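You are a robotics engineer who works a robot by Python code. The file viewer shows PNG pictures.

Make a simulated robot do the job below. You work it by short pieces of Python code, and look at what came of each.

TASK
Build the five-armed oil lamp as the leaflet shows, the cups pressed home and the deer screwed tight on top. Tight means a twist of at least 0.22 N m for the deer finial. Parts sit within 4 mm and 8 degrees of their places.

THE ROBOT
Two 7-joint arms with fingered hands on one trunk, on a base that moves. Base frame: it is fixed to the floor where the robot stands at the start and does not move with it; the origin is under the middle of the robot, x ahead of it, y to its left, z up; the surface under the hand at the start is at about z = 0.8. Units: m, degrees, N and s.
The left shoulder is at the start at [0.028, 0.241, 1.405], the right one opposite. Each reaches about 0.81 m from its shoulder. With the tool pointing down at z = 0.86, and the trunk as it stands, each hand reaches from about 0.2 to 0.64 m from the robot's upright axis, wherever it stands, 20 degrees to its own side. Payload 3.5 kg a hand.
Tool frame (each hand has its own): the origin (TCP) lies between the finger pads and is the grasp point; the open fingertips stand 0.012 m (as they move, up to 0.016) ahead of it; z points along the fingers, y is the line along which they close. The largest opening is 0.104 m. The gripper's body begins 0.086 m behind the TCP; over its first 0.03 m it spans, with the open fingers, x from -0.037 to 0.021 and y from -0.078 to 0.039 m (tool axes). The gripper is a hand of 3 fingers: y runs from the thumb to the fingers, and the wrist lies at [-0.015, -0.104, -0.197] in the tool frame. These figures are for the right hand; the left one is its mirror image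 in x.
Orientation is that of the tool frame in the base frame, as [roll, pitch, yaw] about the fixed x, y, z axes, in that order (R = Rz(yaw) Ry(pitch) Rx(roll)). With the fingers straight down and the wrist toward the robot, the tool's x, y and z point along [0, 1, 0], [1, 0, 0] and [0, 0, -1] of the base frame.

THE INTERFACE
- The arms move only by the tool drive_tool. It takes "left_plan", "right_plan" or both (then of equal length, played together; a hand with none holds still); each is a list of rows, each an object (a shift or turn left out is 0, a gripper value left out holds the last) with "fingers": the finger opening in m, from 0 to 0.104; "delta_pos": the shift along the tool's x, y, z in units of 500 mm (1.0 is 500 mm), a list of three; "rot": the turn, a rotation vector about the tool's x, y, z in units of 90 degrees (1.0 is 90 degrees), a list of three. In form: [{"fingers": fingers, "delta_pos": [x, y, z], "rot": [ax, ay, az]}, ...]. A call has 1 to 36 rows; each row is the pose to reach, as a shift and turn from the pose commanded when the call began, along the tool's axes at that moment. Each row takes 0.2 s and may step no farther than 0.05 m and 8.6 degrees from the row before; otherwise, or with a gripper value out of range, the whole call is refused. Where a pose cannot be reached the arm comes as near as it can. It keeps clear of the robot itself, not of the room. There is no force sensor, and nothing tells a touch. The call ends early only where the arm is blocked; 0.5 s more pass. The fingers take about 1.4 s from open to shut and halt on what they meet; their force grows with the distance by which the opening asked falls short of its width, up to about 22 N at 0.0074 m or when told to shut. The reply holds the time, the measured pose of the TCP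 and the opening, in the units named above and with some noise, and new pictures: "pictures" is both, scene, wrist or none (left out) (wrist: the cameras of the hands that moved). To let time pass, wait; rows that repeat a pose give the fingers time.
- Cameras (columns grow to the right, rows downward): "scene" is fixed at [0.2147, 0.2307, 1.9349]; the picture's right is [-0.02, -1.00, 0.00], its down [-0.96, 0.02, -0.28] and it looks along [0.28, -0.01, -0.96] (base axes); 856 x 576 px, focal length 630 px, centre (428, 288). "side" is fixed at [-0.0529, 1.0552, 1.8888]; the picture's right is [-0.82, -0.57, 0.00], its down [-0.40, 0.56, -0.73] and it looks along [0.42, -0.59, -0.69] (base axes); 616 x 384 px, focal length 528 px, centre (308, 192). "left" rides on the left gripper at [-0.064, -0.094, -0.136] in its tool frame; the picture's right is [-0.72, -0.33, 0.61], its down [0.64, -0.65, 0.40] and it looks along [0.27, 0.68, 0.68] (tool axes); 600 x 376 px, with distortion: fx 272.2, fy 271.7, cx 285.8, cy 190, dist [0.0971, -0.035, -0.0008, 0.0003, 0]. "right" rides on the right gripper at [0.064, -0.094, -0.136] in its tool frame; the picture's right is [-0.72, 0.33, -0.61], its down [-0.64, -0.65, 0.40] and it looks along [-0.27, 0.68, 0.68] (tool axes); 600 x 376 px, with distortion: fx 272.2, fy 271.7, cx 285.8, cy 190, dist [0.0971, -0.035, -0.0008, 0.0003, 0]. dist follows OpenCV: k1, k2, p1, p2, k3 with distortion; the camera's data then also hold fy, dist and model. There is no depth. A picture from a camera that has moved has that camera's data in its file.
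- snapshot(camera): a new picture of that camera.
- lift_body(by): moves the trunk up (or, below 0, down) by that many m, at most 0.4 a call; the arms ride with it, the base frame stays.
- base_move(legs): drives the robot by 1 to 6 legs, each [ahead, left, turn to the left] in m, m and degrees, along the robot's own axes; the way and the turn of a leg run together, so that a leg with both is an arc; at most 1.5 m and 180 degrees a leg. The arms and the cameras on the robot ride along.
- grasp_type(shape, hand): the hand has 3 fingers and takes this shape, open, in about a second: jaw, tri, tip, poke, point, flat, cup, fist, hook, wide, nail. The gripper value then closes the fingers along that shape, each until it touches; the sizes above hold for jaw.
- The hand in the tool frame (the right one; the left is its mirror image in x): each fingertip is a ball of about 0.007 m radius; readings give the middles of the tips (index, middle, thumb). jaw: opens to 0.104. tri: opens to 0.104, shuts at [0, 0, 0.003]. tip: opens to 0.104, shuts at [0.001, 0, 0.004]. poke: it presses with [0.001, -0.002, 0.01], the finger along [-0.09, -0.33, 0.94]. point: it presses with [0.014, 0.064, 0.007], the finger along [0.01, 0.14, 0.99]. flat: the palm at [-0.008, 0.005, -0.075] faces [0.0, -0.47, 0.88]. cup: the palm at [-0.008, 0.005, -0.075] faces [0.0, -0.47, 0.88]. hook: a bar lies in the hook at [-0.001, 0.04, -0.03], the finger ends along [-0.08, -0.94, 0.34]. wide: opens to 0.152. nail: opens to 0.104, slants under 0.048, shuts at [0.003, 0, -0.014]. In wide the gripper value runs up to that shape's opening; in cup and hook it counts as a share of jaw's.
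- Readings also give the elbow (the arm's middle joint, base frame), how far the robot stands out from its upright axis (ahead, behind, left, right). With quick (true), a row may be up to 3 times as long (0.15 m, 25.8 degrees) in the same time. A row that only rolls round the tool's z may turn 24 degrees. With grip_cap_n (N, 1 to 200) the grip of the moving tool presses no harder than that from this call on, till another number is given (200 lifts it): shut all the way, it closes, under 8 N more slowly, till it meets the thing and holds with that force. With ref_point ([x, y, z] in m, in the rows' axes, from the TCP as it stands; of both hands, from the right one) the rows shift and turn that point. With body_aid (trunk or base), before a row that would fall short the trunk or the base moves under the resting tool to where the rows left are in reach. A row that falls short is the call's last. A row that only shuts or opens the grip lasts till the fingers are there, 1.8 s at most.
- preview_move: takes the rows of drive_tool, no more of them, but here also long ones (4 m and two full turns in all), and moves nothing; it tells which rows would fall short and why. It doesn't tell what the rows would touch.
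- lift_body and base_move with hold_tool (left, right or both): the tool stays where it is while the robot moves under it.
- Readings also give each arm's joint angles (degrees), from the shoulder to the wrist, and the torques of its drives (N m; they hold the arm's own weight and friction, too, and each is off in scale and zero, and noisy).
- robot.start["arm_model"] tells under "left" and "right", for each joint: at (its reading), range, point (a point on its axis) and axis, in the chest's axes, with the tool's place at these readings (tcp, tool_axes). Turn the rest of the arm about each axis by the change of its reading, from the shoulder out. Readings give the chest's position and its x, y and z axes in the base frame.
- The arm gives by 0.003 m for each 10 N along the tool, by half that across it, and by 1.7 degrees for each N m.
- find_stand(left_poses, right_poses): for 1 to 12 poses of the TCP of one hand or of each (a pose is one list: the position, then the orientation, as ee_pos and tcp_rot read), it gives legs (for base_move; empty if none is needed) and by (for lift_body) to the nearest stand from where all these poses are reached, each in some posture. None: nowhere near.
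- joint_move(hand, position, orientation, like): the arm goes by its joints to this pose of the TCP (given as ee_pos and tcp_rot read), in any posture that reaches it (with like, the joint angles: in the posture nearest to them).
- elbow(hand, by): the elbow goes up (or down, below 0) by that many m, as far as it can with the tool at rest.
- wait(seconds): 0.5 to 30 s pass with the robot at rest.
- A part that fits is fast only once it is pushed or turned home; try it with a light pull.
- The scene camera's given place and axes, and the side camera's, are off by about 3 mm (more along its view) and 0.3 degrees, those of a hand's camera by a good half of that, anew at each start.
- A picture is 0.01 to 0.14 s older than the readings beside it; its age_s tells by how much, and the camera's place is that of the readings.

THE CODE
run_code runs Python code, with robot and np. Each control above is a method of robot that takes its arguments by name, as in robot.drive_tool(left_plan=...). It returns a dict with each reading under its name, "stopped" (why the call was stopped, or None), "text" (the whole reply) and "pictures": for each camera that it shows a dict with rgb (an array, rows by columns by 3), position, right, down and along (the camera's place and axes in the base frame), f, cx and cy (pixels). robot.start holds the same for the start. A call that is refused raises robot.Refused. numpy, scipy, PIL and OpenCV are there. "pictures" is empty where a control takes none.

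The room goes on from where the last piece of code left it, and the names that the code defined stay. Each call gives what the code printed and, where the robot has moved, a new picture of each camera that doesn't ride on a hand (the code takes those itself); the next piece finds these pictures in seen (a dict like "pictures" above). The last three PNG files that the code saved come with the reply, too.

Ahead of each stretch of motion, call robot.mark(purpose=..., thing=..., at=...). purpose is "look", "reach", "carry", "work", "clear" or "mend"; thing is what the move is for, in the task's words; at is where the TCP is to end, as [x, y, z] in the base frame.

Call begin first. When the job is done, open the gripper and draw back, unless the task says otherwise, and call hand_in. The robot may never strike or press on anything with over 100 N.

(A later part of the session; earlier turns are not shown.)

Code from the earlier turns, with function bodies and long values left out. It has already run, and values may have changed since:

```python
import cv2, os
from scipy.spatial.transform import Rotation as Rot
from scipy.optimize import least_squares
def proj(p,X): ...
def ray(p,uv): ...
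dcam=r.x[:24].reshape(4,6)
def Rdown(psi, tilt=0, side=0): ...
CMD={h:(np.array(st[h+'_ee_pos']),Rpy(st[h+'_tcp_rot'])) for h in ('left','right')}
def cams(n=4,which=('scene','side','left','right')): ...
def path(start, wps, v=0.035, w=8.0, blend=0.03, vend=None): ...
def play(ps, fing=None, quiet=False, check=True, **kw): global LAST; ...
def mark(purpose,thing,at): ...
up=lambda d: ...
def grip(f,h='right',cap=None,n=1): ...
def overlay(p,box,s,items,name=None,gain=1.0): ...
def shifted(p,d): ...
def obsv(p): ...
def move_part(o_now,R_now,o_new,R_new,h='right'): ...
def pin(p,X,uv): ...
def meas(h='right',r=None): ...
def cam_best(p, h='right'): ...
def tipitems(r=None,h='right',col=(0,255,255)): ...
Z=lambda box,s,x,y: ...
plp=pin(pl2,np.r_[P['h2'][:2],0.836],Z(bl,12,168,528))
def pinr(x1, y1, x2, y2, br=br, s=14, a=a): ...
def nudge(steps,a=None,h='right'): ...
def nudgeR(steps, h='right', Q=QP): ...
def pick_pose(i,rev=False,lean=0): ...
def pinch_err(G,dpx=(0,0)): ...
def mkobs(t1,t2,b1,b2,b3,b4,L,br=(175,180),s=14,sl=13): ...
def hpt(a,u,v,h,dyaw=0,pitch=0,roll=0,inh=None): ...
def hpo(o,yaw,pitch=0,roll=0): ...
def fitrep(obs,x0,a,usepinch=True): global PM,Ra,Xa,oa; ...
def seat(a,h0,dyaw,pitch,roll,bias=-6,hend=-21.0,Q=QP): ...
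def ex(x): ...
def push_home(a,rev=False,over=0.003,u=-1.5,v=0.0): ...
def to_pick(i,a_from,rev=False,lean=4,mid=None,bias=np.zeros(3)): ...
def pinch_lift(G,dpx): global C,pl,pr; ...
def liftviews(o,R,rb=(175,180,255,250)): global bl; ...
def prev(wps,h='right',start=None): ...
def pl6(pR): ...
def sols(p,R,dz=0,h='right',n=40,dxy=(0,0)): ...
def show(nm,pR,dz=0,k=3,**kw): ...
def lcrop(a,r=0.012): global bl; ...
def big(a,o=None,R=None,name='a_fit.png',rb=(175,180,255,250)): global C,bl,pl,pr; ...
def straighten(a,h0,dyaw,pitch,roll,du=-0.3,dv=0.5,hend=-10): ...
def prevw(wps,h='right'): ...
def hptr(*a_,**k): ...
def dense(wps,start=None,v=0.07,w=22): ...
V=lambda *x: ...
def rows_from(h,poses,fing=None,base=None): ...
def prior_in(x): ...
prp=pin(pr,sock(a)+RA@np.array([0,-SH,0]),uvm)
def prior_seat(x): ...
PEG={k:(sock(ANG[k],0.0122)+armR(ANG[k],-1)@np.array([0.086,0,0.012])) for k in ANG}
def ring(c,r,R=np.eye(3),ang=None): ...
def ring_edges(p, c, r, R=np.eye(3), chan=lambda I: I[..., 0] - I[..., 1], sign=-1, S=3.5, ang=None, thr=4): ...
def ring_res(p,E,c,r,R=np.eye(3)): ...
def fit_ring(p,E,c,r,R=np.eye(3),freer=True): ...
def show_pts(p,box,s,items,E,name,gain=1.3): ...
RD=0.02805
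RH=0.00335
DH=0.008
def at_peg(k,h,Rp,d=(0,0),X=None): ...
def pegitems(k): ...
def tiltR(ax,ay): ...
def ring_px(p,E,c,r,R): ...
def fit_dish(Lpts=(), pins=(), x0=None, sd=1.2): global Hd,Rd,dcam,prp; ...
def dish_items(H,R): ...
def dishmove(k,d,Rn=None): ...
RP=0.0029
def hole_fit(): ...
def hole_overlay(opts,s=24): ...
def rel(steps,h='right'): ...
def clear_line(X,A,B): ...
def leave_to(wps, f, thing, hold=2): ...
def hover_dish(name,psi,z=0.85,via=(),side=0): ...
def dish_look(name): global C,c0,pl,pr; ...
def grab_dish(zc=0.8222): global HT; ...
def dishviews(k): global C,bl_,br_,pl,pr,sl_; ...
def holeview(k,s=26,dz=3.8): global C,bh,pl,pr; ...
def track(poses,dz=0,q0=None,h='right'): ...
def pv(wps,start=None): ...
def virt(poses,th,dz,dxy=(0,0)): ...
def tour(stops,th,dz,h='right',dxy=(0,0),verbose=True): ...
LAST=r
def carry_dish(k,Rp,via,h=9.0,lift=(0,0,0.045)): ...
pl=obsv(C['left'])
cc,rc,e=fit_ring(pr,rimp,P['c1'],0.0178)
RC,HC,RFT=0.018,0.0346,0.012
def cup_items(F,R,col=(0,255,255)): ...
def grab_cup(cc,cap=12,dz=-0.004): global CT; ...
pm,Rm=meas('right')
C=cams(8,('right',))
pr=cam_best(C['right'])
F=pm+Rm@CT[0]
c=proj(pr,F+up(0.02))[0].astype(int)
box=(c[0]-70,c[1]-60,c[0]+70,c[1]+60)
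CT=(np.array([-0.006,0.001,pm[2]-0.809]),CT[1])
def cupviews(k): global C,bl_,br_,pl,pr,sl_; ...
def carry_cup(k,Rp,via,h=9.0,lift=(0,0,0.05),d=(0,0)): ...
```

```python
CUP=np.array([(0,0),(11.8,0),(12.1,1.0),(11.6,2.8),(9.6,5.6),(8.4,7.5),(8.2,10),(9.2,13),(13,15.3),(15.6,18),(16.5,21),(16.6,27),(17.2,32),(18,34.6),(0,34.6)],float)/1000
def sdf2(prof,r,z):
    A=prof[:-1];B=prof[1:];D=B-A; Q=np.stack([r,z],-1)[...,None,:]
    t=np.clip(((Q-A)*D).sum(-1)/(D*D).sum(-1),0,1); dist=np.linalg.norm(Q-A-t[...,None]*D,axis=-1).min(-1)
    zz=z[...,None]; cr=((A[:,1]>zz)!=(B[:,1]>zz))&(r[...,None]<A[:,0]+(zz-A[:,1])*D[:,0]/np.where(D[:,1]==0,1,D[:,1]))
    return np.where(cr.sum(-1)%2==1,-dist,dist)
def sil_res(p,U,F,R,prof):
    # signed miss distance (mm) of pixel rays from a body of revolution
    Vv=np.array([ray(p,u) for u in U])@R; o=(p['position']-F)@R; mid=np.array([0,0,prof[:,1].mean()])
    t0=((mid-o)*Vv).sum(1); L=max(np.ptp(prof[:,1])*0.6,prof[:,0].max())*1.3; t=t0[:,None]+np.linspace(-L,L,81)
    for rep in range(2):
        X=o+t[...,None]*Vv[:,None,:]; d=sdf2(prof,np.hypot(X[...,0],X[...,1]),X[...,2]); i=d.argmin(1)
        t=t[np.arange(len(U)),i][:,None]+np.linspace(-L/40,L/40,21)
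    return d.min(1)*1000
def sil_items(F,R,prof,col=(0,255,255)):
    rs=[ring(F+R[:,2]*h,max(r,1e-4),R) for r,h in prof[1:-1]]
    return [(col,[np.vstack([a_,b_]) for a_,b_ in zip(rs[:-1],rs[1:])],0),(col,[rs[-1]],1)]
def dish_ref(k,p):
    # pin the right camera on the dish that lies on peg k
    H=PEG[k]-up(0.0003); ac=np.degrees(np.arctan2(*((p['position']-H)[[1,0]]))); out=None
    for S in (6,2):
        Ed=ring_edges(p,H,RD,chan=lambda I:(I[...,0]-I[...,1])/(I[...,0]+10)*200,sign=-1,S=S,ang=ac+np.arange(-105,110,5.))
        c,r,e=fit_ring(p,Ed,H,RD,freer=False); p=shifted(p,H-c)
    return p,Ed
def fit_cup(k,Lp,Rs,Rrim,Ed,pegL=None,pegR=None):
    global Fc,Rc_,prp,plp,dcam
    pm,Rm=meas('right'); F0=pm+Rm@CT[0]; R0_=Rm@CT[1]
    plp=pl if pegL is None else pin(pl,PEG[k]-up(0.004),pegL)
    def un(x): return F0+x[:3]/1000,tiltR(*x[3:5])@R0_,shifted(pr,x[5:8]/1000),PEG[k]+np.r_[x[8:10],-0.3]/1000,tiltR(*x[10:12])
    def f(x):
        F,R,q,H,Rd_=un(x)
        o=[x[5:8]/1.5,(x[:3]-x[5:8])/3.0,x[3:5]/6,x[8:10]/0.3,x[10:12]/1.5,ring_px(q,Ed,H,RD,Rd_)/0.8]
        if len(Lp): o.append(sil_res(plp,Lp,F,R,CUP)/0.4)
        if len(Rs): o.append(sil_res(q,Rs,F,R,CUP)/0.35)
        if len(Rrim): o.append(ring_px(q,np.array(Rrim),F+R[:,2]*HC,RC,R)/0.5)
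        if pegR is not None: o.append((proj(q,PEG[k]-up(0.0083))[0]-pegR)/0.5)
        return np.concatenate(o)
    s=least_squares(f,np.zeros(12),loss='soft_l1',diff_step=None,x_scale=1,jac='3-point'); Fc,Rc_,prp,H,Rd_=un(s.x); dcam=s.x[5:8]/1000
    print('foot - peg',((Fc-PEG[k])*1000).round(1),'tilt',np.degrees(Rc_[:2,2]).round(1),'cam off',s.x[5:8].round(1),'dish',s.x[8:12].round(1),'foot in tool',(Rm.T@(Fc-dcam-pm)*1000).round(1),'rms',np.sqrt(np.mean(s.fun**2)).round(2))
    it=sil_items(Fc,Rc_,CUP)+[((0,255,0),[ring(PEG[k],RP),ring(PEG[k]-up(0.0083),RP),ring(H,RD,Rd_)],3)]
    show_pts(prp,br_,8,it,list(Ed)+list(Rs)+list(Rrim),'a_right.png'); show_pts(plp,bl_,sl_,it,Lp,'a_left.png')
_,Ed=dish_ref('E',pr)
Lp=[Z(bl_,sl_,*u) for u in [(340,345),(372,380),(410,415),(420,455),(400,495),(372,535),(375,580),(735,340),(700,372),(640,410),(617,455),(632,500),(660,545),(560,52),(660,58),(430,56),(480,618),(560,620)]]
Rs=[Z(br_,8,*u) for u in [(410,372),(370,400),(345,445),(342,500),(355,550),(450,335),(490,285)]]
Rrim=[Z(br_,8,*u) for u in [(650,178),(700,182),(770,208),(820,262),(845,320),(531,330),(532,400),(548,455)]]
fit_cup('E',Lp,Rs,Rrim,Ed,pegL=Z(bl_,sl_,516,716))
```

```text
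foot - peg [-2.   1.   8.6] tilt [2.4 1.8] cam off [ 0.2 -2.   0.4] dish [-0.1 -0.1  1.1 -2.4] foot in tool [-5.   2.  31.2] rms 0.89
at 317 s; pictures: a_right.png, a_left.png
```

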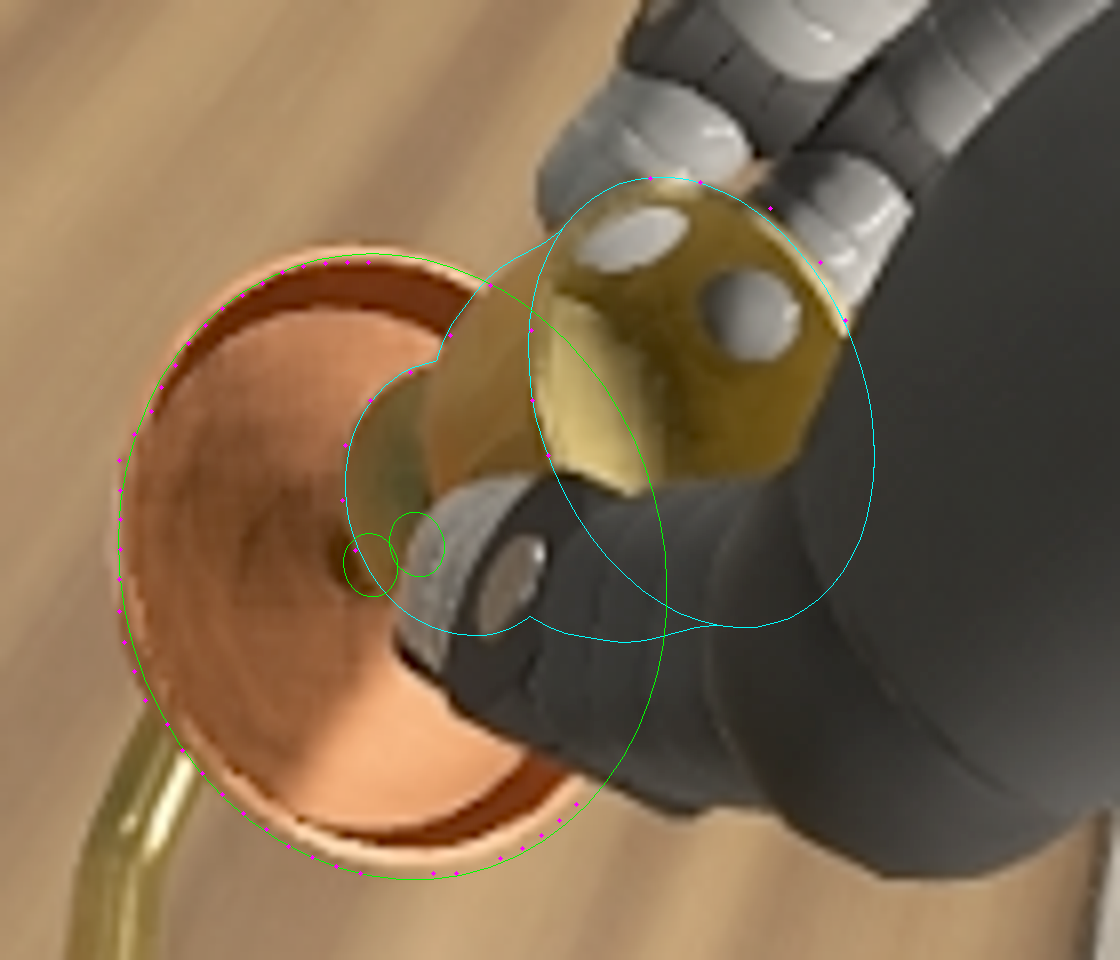

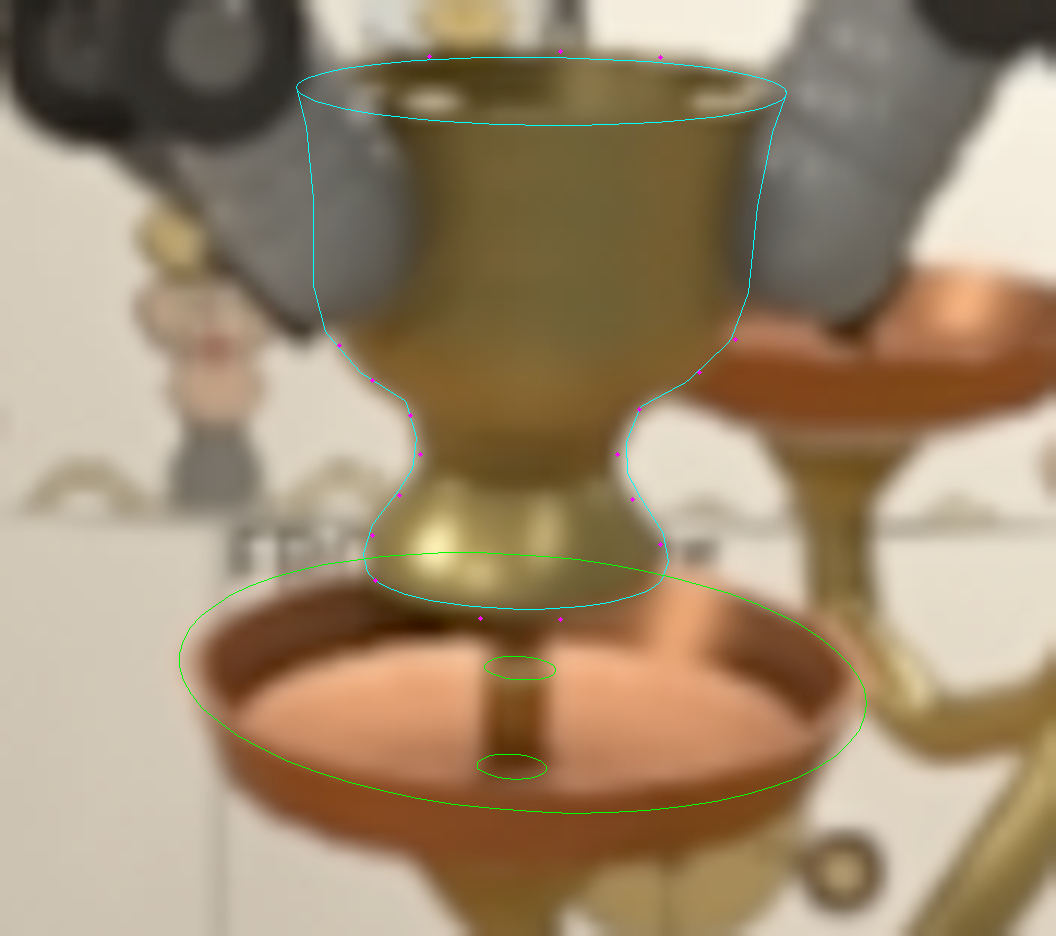

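```python
def fit_cup(k,Lp,Rs,Rrim,Ed,Ld=(),pegL=None,pegR=None):
    global Fc,Rc_,prp,plp,dcam,Hdish,Rdish
    pm,Rm=meas('right'); F0=pm+Rm@CT[0]; R0_=Rm@CT[1]
    plp=pl if pegL is None else pin(pl,PEG[k]-up(0.004),pegL)
    def un(x):
        Rd_=tiltR(*x[10:12]); return F0+x[:3]/1000,tiltR(*x[3:5])@R0_,shifted(pr,x[5:8]/1000),PEG[k]+np.r_[x[8:10],x[12]-8.3]/1000+Rd_[:,2]*DH,Rd_
    def f(x):
        F,R,q,H,Rd_=un(x)
        o=[x[5:8]/1.5,(x[:3]-x[5:8])/3.0,x[3:5]/6,x[8:10]/0.3,x[10:12]/4,[x[12]/0.7],ring_px(q,np.array(Ed),H,RD,Rd_)/0.6]
        if len(Ld): o.append(ring_px(plp,np.array(Ld),H,RD-0.0004,Rd_)/0.6)
        if len(Lp): o.append(sil_res(plp,Lp,F,R,CUP)/0.4)
        if len(Rs): o.append(sil_res(q,Rs,F,R,CUP)/0.35)
        if len(Rrim): o.append(ring_px(q,np.array(Rrim),F+R[:,2]*HC,RC,R)/0.5)
        if pegR is not None: o.append((proj(q,PEG[k]-up(0.0083))[0]-pegR)/0.5)
        return np.concatenate(o)
    s=least_squares(f,np.zeros(13),loss='soft_l1',jac=lambda x:np.array([(f(x+0.05*e)-f(x-0.05*e))/0.1 for e in np.eye(13)]).T,max_nfev=15); Fc,Rc_,prp,Hdish,Rdish=un(s.x); dcam=s.x[5:8]/1000
    print('foot - peg',((Fc-PEG[k])*1000).round(1),'tilt',np.degrees(Rc_[:2,2]).round(1),'cam off',s.x[5:8].round(1),'dish',s.x[[8,9,12]].round(1),np.degrees(Rdish[:2,2]).round(1),'foot in tool',(Rm.T@(Fc-dcam-pm)*1000).round(1),'rms',np.sqrt(np.mean(s.fun**2)).round(2))
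    it=sil_items(Fc,Rc_,CUP)+[((0,255,0),[ring(PEG[k],RP),ring(PEG[k]-up(0.0083),RP),ring(Hdish,RD,Rdish)],3)]
    show_pts(prp,br_,8,it,list(Ed)+list(Rs)+list(Rrim),'a_right.png'); show_pts(plp,bl_,sl_,it,list(Lp)+list(Ld),'a_left.png')
CUP=np.array([(0,-0.3),(11.5,-0.3),(11.9,1.0),(11.3,2.8),(9.3,5.6),(8.0,7.5),(7.8,10),(9.0,13),(13,15.3),(15.6,18),(16.5,21),(16.6,27),(17.2,32),(18,34.6),(0,34.6)],float)/1000
Ed=[Z(br_,8,*u) for u in [(430,252),(360,242),(270,262),(190,330),(135,430),(113,540),(130,640),(180,735),(260,815),(350,860),(430,866),(520,835),(575,785)]]
Ld=[Z(bl_,sl_,*u) for u in [(192,660),(260,600),(330,580),(760,597),(820,628),(860,678),(300,757),(400,782),(520,793),(620,793),(720,780),(810,742)]]
fit_cup('E',Lp,Rs,Rrim,Ed,Ld,pegL=Z(bl_,sl_,516,716))
```

```text
foot - peg [-0.8  1.1  8.2] tilt [2.6 1.6] cam off [ 1.6 -1.4 -0.6] dish [-0.1 -0.2  0.2] [-0.5  1.4] foot in tool [-4.6  1.7 30.5] rms 0.84
at 317 s; pictures: a_right.png, a_left.png
```

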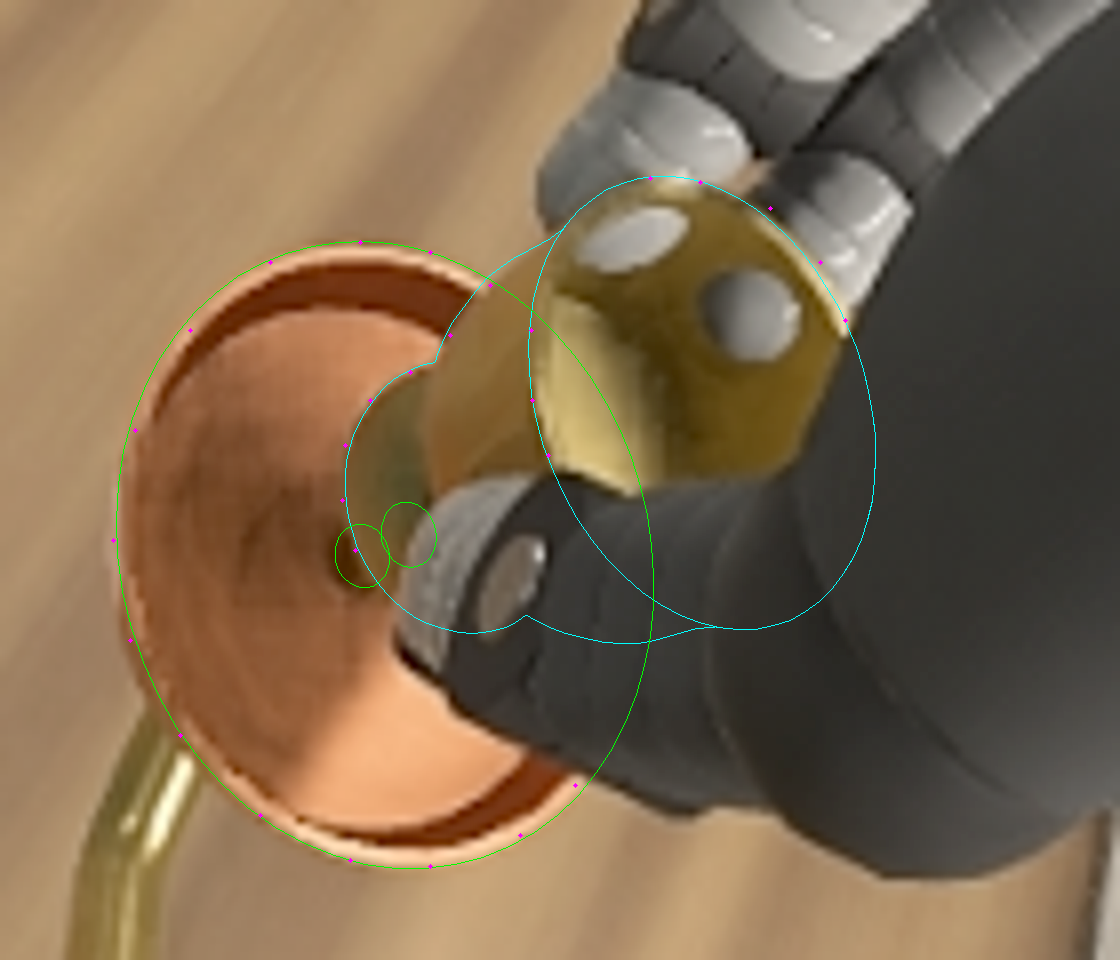

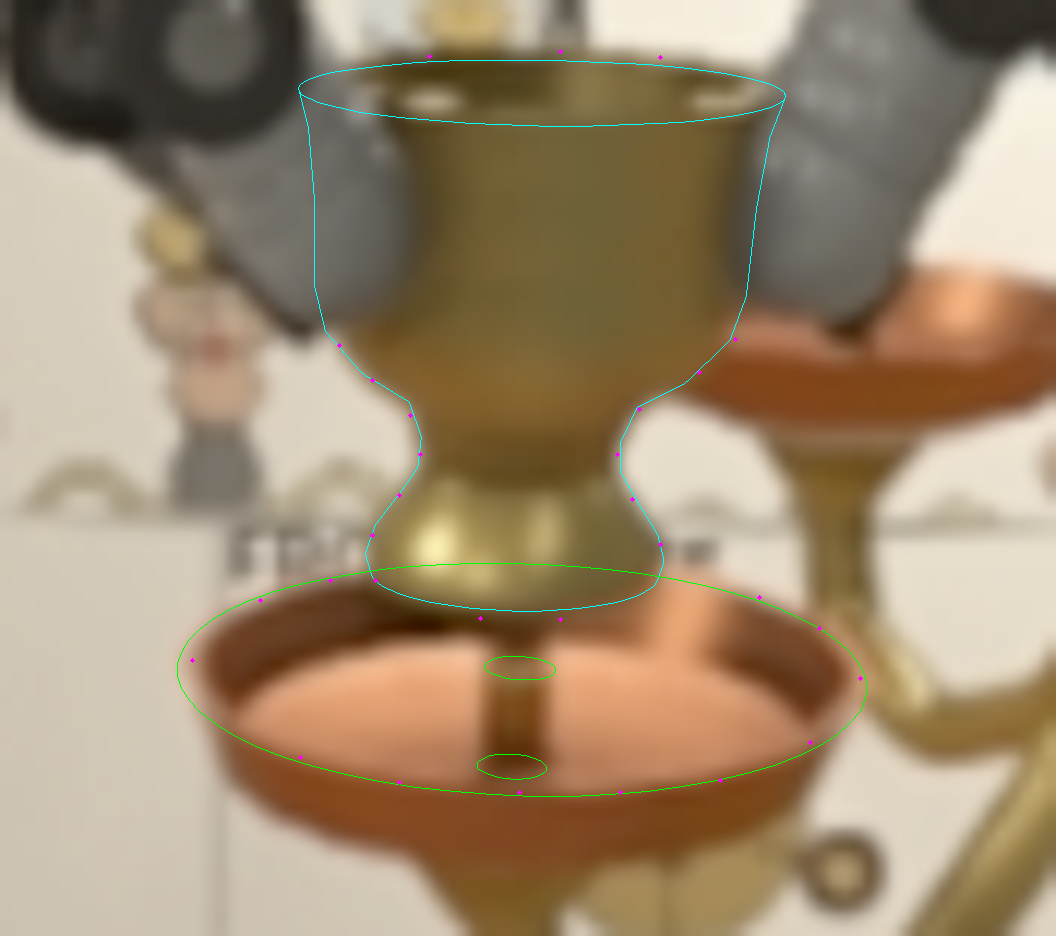

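```python
print(robot.snapshot(camera='right')['text'][:60], CMD['right'][0], LAST['time'])
pm,Rm=meas('right'); CT=(Rm.T@(Fc-dcam-pm),Rm.T@Rc_)
def align(R,n):
    ax=np.cross(R[:,2],n); return Rot.from_rotvec(ax).as_matrix()@R
def cupcheck(k):
    # overlay with the cup fixed in the hand and the camera offset of the last fit
    global C,pr,pl
    C=cams(8); pr=cam_best(C['right']); pl=obsv(C['left']); pm,Rm=meas('right'); F=pm+dcam+Rm@CT[0]; R=Rm@CT[1]
    q=dict(plp); q['rgb']=pl['rgb']
    it=sil_items(F,R,CUP)+[((0,255,0),[ring(PEG[k],RP),ring(PEG[k]-up(0.0083),RP),ring(Hdish,RD,Rdish)],3)]
    overlay(shifted(pr,dcam),br_,8,it,'a_right.png',gain=1.3); overlay(q,bl_,sl_,it,'a_left.png',gain=1.3)
    print('by readings foot - peg',((F-PEG[k])*1000).round(1),'px/mm right',[((proj(pr,PEG[k]+e/1000)[0]-proj(pr,PEG[k])[0])*8).round(1).tolist() for e in np.eye(3)])
pe,Re=move_part(Fc,Rc_,PEG['E']+up(0.0018),align(Rc_,Rdish[:,2]))
mark('carry','cup',pe); p0,R0=CMD['right']
play({'right':[(pe+up(0.0035),Re),(pe,Re)]},check=False); cupcheck('E')
```

```text
taken [0.3598 0.4314 0.9941] 316.9
right t 317.9 pos [0.3602 0.4297 0.9886] err mm [ 1.2 -0.3  1.3] rot err [ 0.02  0.11 -0.18] w 0.0241 elbow [0.5222, 0.0886, 1.1526] q [90.2, 39.2, -80.6, 123.0, 67.7, -65.3, 28.2] tq [11.16, 0.63, 5.46, 1.06, -0.09, 0.64, 0.2] chest z 1.1866 
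by readings foot - peg [ 0.7 -1.5  2.8] px/mm right [[7.1, 8.0], [5.9, -7.9], [6.4, -2.3]]
at 318 s; pictures: scene, side, a_right.png, a_left.png
```

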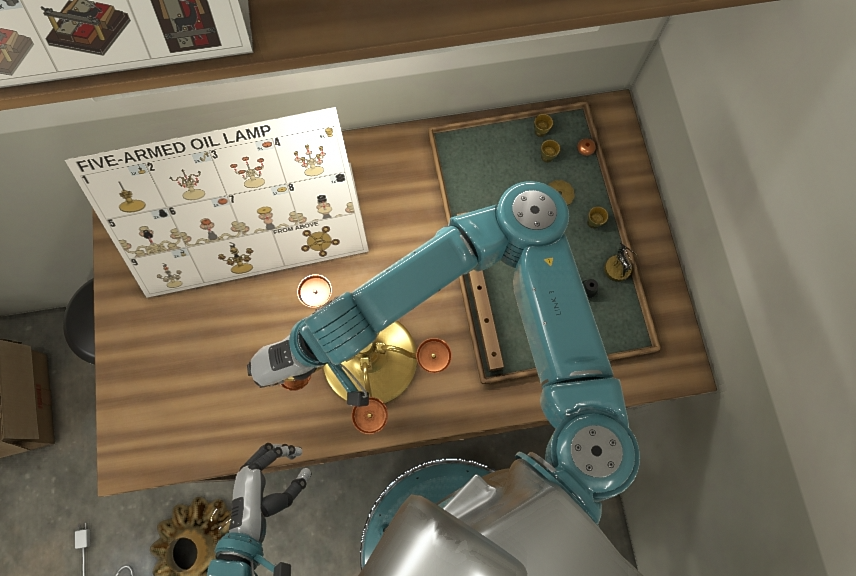

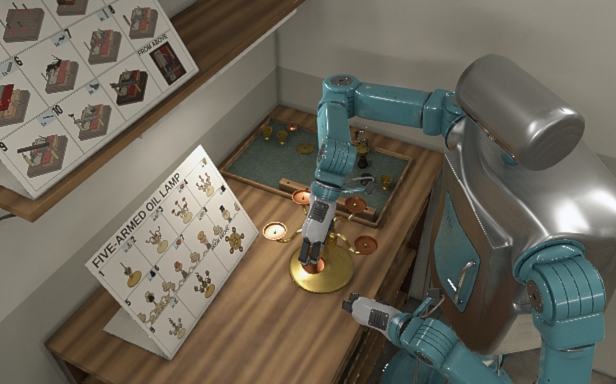

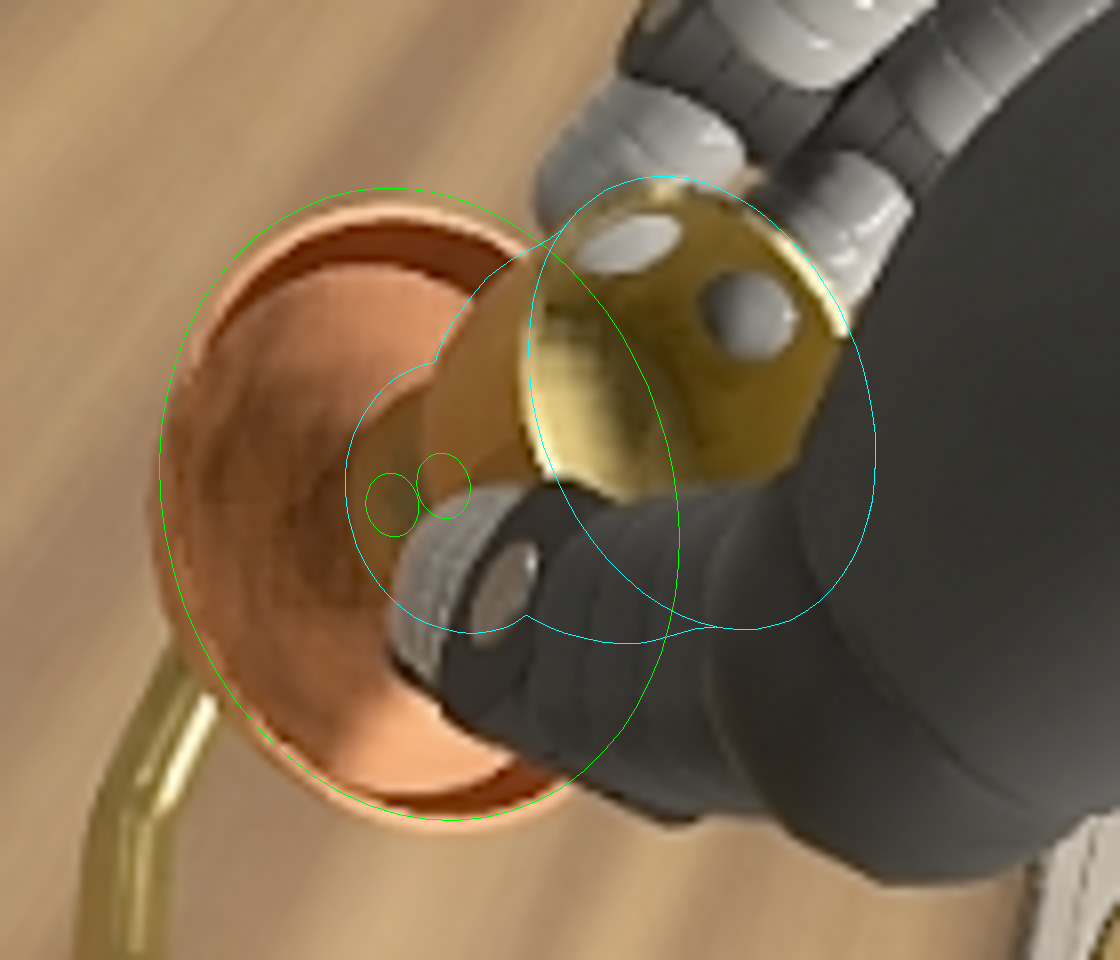

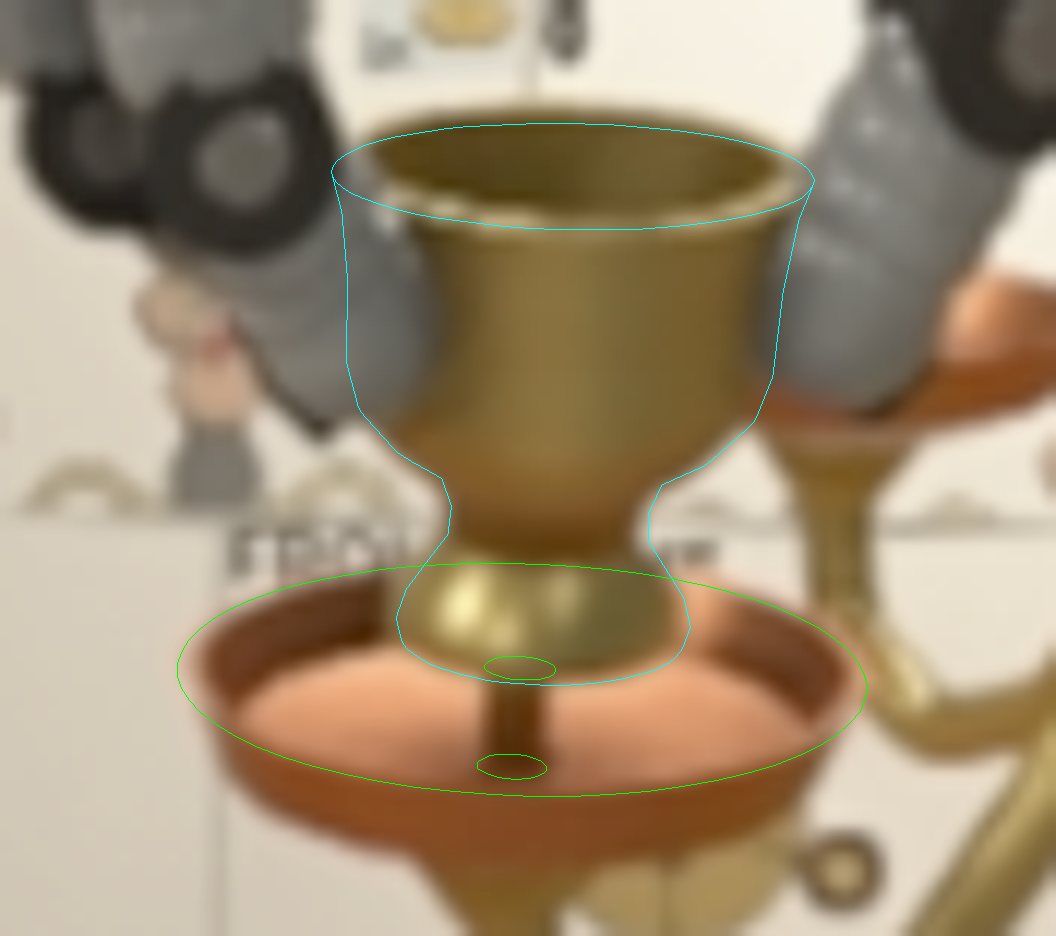

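```python
Lp=[Z(bl_,sl_,*u) for u in [(380,430),(420,456),(448,500),(450,530),(420,570),(395,620),(410,655),(540,678),(660,655),(680,615),(655,565),(636,520),(655,480),(710,452),(748,420),(560,107),(440,117),(700,119)]]
Rs=[Z(br_,8,*u) for u in [(420,388),(385,408),(360,440),(350,480),(353,530),(368,580),(450,345),(490,290)]]
Rrim=[Z(br_,8,*u) for u in [(660,180),(720,192),(780,228),(825,280),(848,325),(520,350),(522,410),(542,468),(530,290)]]
Ed=[Z(br_,8,*u) for u in [(380,200),(450,207),(520,240),(290,228),(215,298),(165,400),(148,500),(160,600),(205,700),(280,780),(360,822),(450,832),(540,805)]]
CUP=np.array([(0,0),(11.5,0),(11.9,1.0),(11.3,2.8),(9.3,5.6),(8.0,7.5),(7.8,10),(9.0,13),(13,15.3),(15.6,18),(16.5,21),(16.6,27),(17.2,32),(18,34.2),(17.8,35.2),(0,35.2)],float)/1000
fit_cup('E',Lp,Rs,Rrim,Ed,Ld,pegL=Z(bl_,sl_,516,716))
```

```text
foot - peg [ 1.5 -0.9  3. ] tilt [-2.6  1. ] cam off [ 1.6  0.2 -1.2] dish [ 0.  -0.2  0.2] [-0.5  0.8] foot in tool [-5.4  0.5 29.8] rms 0.81
at 318 s; pictures: a_right.png, a_left.png
```

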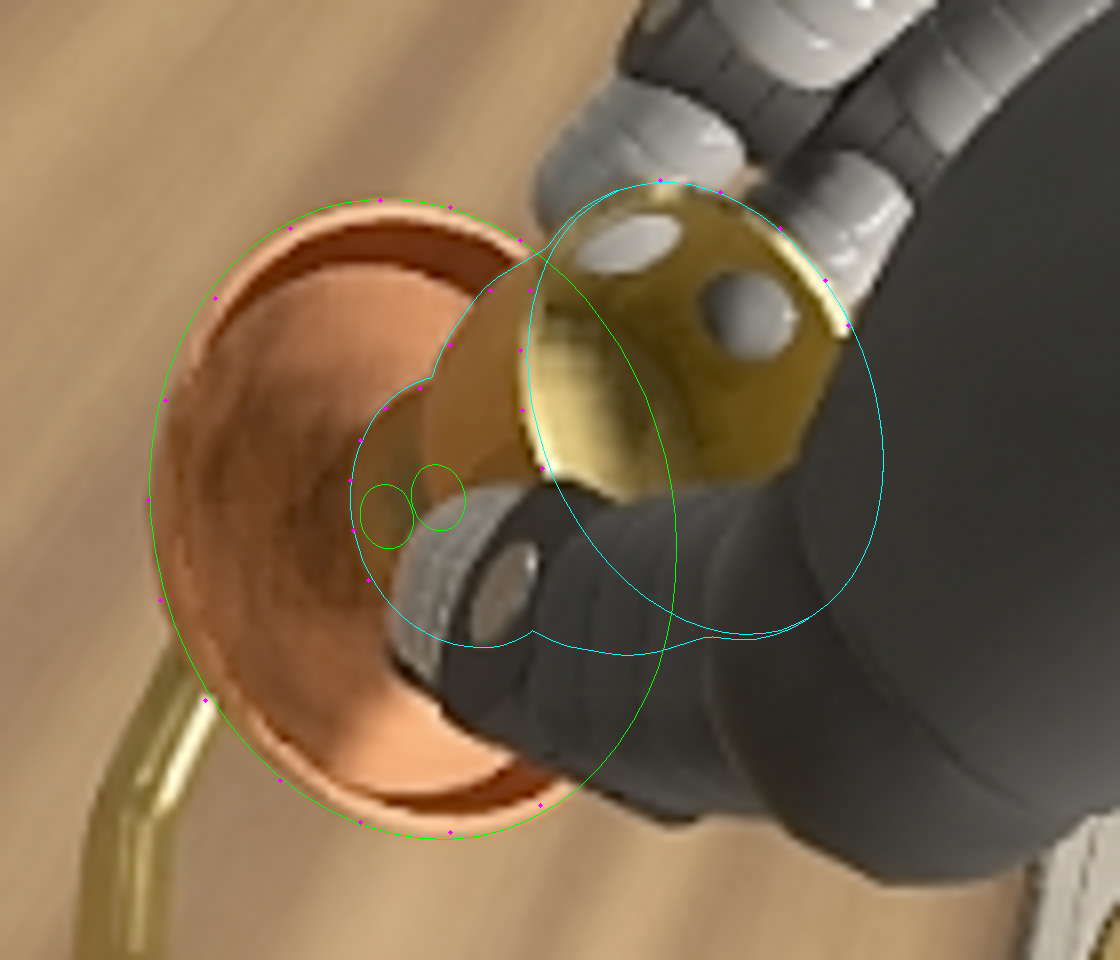

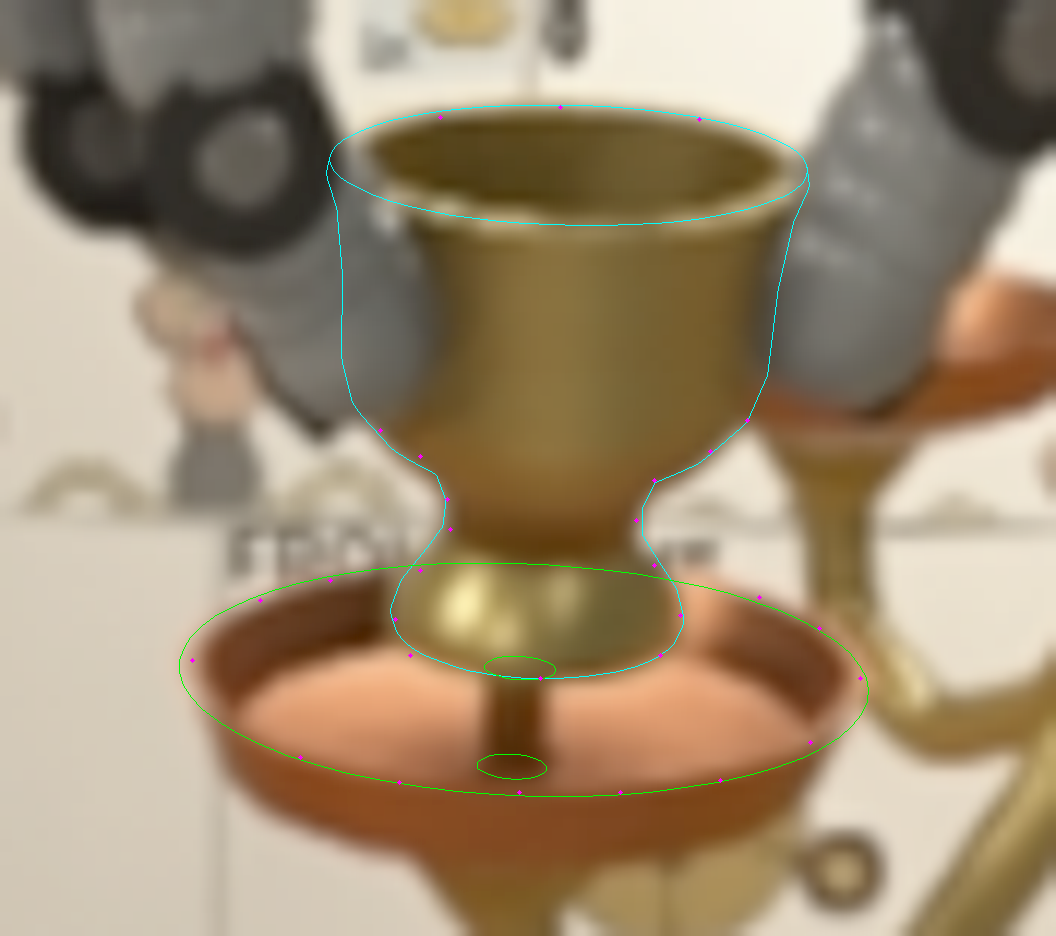

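```python
pm,Rm=meas('right'); CT=(Rm.T@(Fc-dcam-pm),Rm.T@Rc_)
n_=np.array([-0.02,0.016,1]); n_/=np.linalg.norm(n_)
pe,Re=move_part(Fc,Rc_,PEG['E']+np.array([0.0002,0,0]),align(Rc_,n_))
play({'right':[(pe+up(0.0018),Re),(pe-up(0.0005),Re),(pe-up(0.003),Re)]},check=False); cupcheck('E'); print(LAST['right_fingertips'])
```

```text
right t 319.0 pos [0.3591 0.4296 0.9821] err mm [ 0.8 -1.4  0.6] rot err [ 0.02  0.03 -0.19] w 0.0233 elbow [0.522, 0.087, 1.1484] q [89.0, 39.5, -80.7, 122.6, 67.7, -64.1, 27.9] tq [11.62, -0.46, 5.31, 0.89, 0.01, 0.58, 0.18] chest z 1.1866 
by readings foot - peg [-0.2 -1.  -3.6] px/mm right [[7.3, 8.1], [5.8, -8.1], [6.5, -2.5]]
[[0.0057, 0.0177, 0.0035], [-0.01, 0.021, 0.0035], [0.0002, -0.0193, 0.003]]
at 319 s; pictures: scene, side, a_right.png, a_left.png
```

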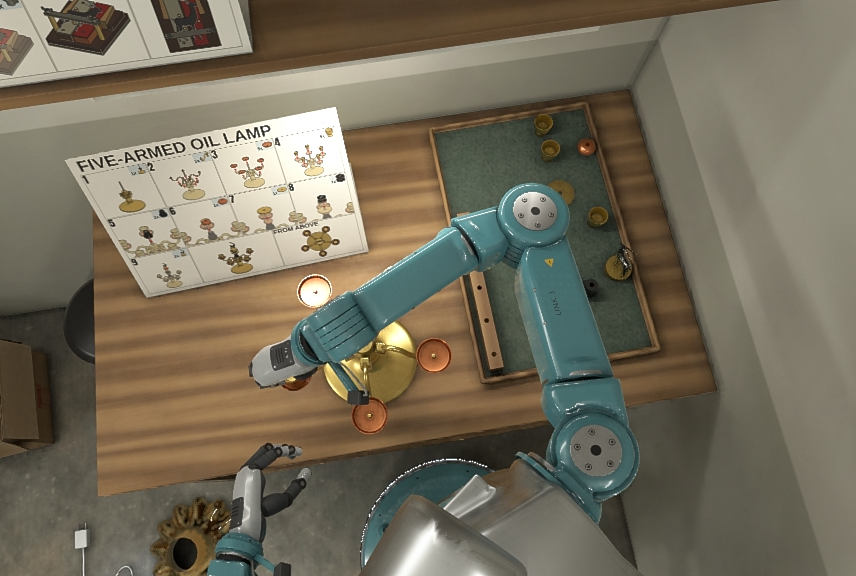

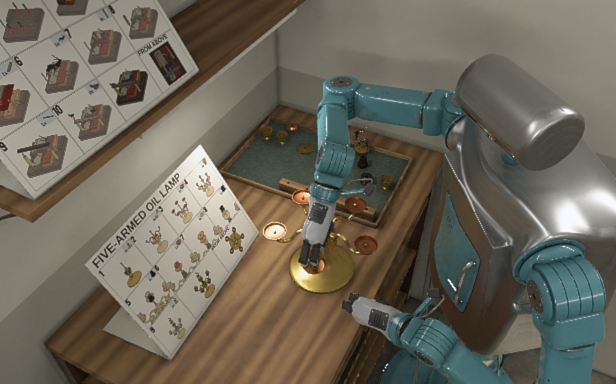

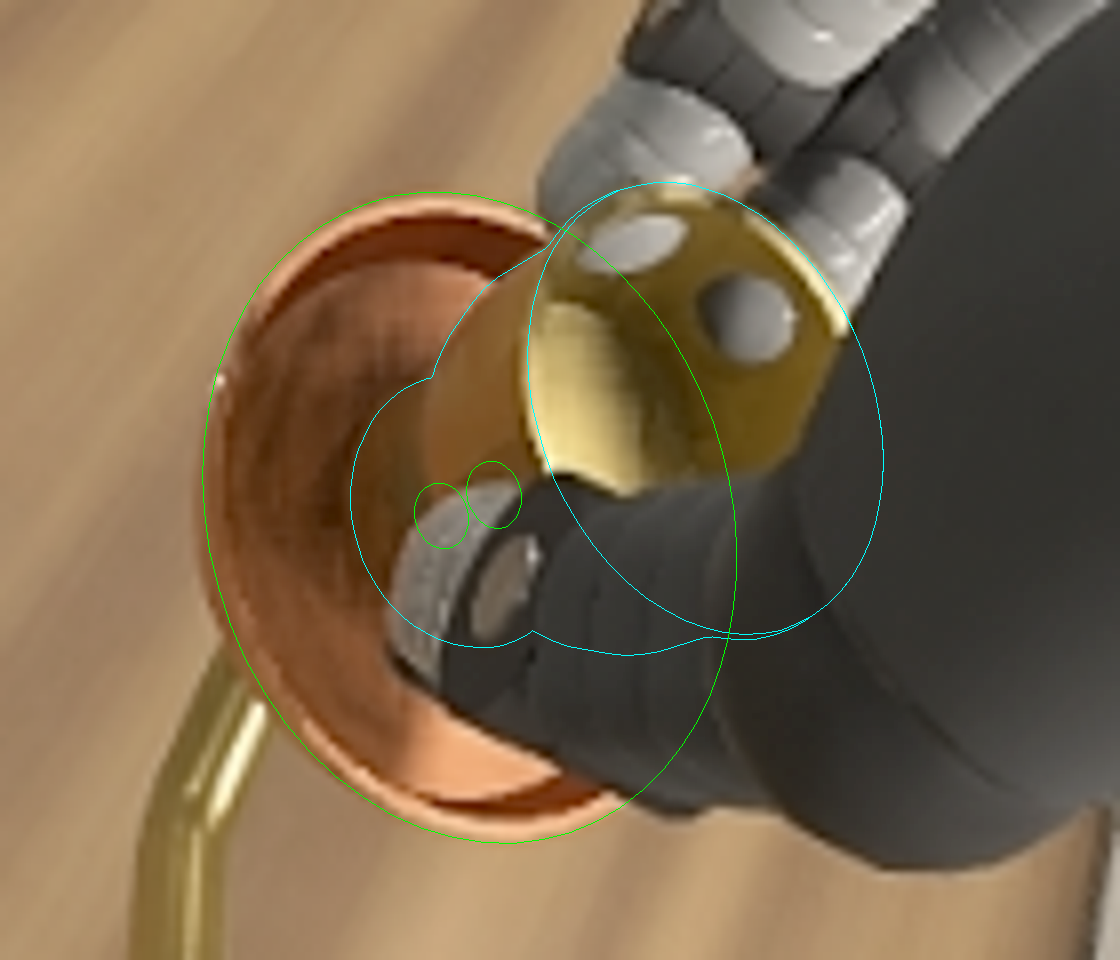

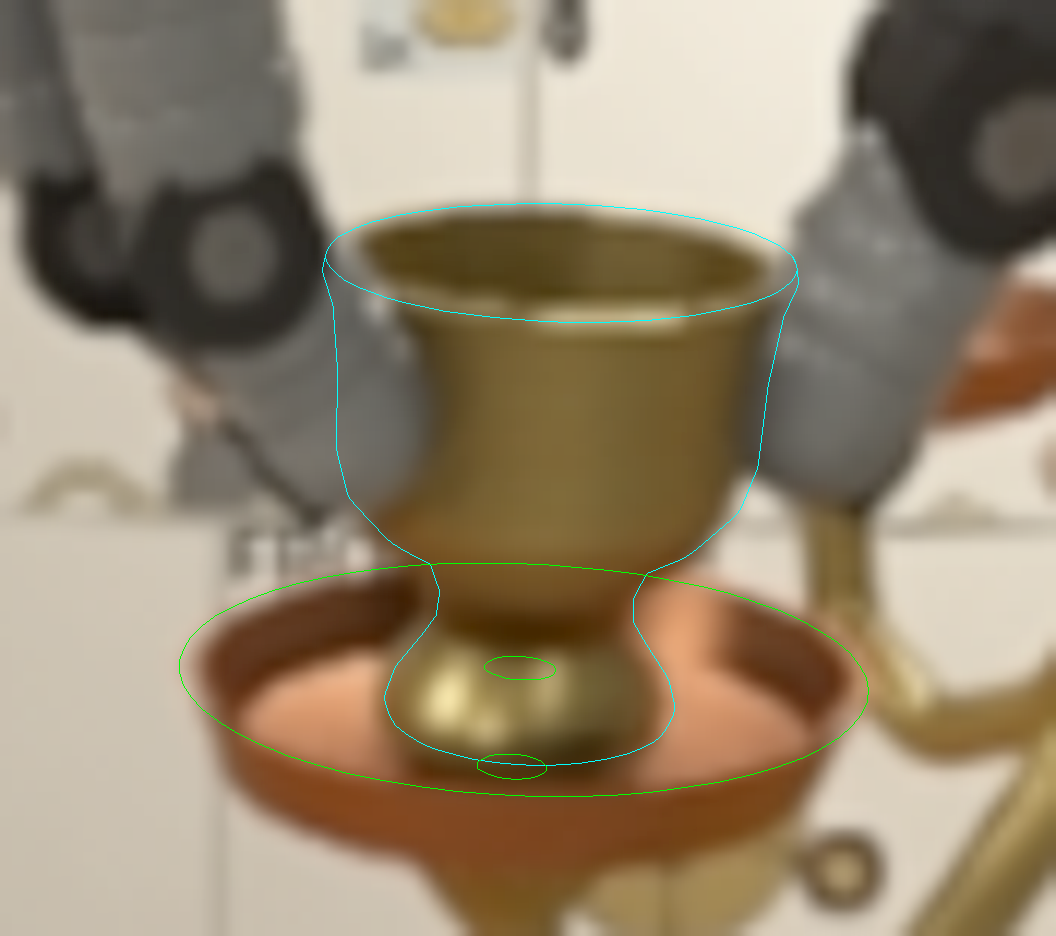

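```python
def pshift(A,B,box):
    a=cv2.cvtColor(A,cv2.COLOR_RGB2GRAY).astype(np.float32); b=cv2.cvtColor(B,cv2.COLOR_RGB2GRAY).astype(np.float32)
    x0,y0,x1,y1=[int(v) for v in box]; M=np.array([[1,0,x0],[0,1,y0]],np.float32)
    try: cc_,M=cv2.findTransformECC(a[y0:y1,x0:x1].copy(),b,M,cv2.MOTION_TRANSLATION,(3,60,1e-5),None,3)
    except cv2.error: return np.array([np.nan,np.nan])
    return M[:,2]-[x0,y0]
LREF=pl['rgb'].copy()
LP={'leaflet':(145,5,260,50),'rodtop':(428,12,450,40),'hub':(375,112,425,165),'baseR':(410,215,455,270),'baseL':(314,195,350,240)}
def lampwatch():
    s={k:pshift(LREF,pl['rgb'],b) for k,b in LP.items()}; print('lamp px',{k:(v-(s['leaflet'] if k!='leaflet' else 0)).round(2).tolist() for k,v in s.items()})
mark('work','cup',CMD['right'][0]-up(0.008))
play({'right':rel([(0,0.4,-2.5),(0,0.6,-5.0),(0,0.6,-6.5)])},check=False); cupcheck('E'); lampwatch(); print(LAST['right_fingertips'])
```

```text
right t 320.2 pos [0.3596 0.43   0.9776] err mm [ 1.3 -1.6  2.6] rot err [ 0.08 -0.08 -0.09] w 0.0233 elbow [0.5213, 0.0865, 1.1475] q [88.4, 39.5, -80.9, 122.5, 66.9, -63.7, 27.9] tq [10.13, 0.35, 4.12, 1.01, 0.18, -0.07, 0.16] chest z 1.1866 
by readings foot - peg [ 0.4 -0.6 -8.1] px/mm right [[7.4, 8.3], [5.8, -8.2], [6.7, -2.6]]
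lamp px {'leaflet': [0.44, 0.1], 'rodtop': [-0.31, -0.08], 'hub': [-0.38, -0.17], 'baseR': [-0.47, -0.19], 'baseL': [-0.4, -0.32]}
[[0.0057, 0.0177, 0.0035], [-0.01, 0.021, 0.0035], [0.0002, -0.0193, 0.003]]
at 320 s; pictures: scene, side, a_right.png, a_left.png
```

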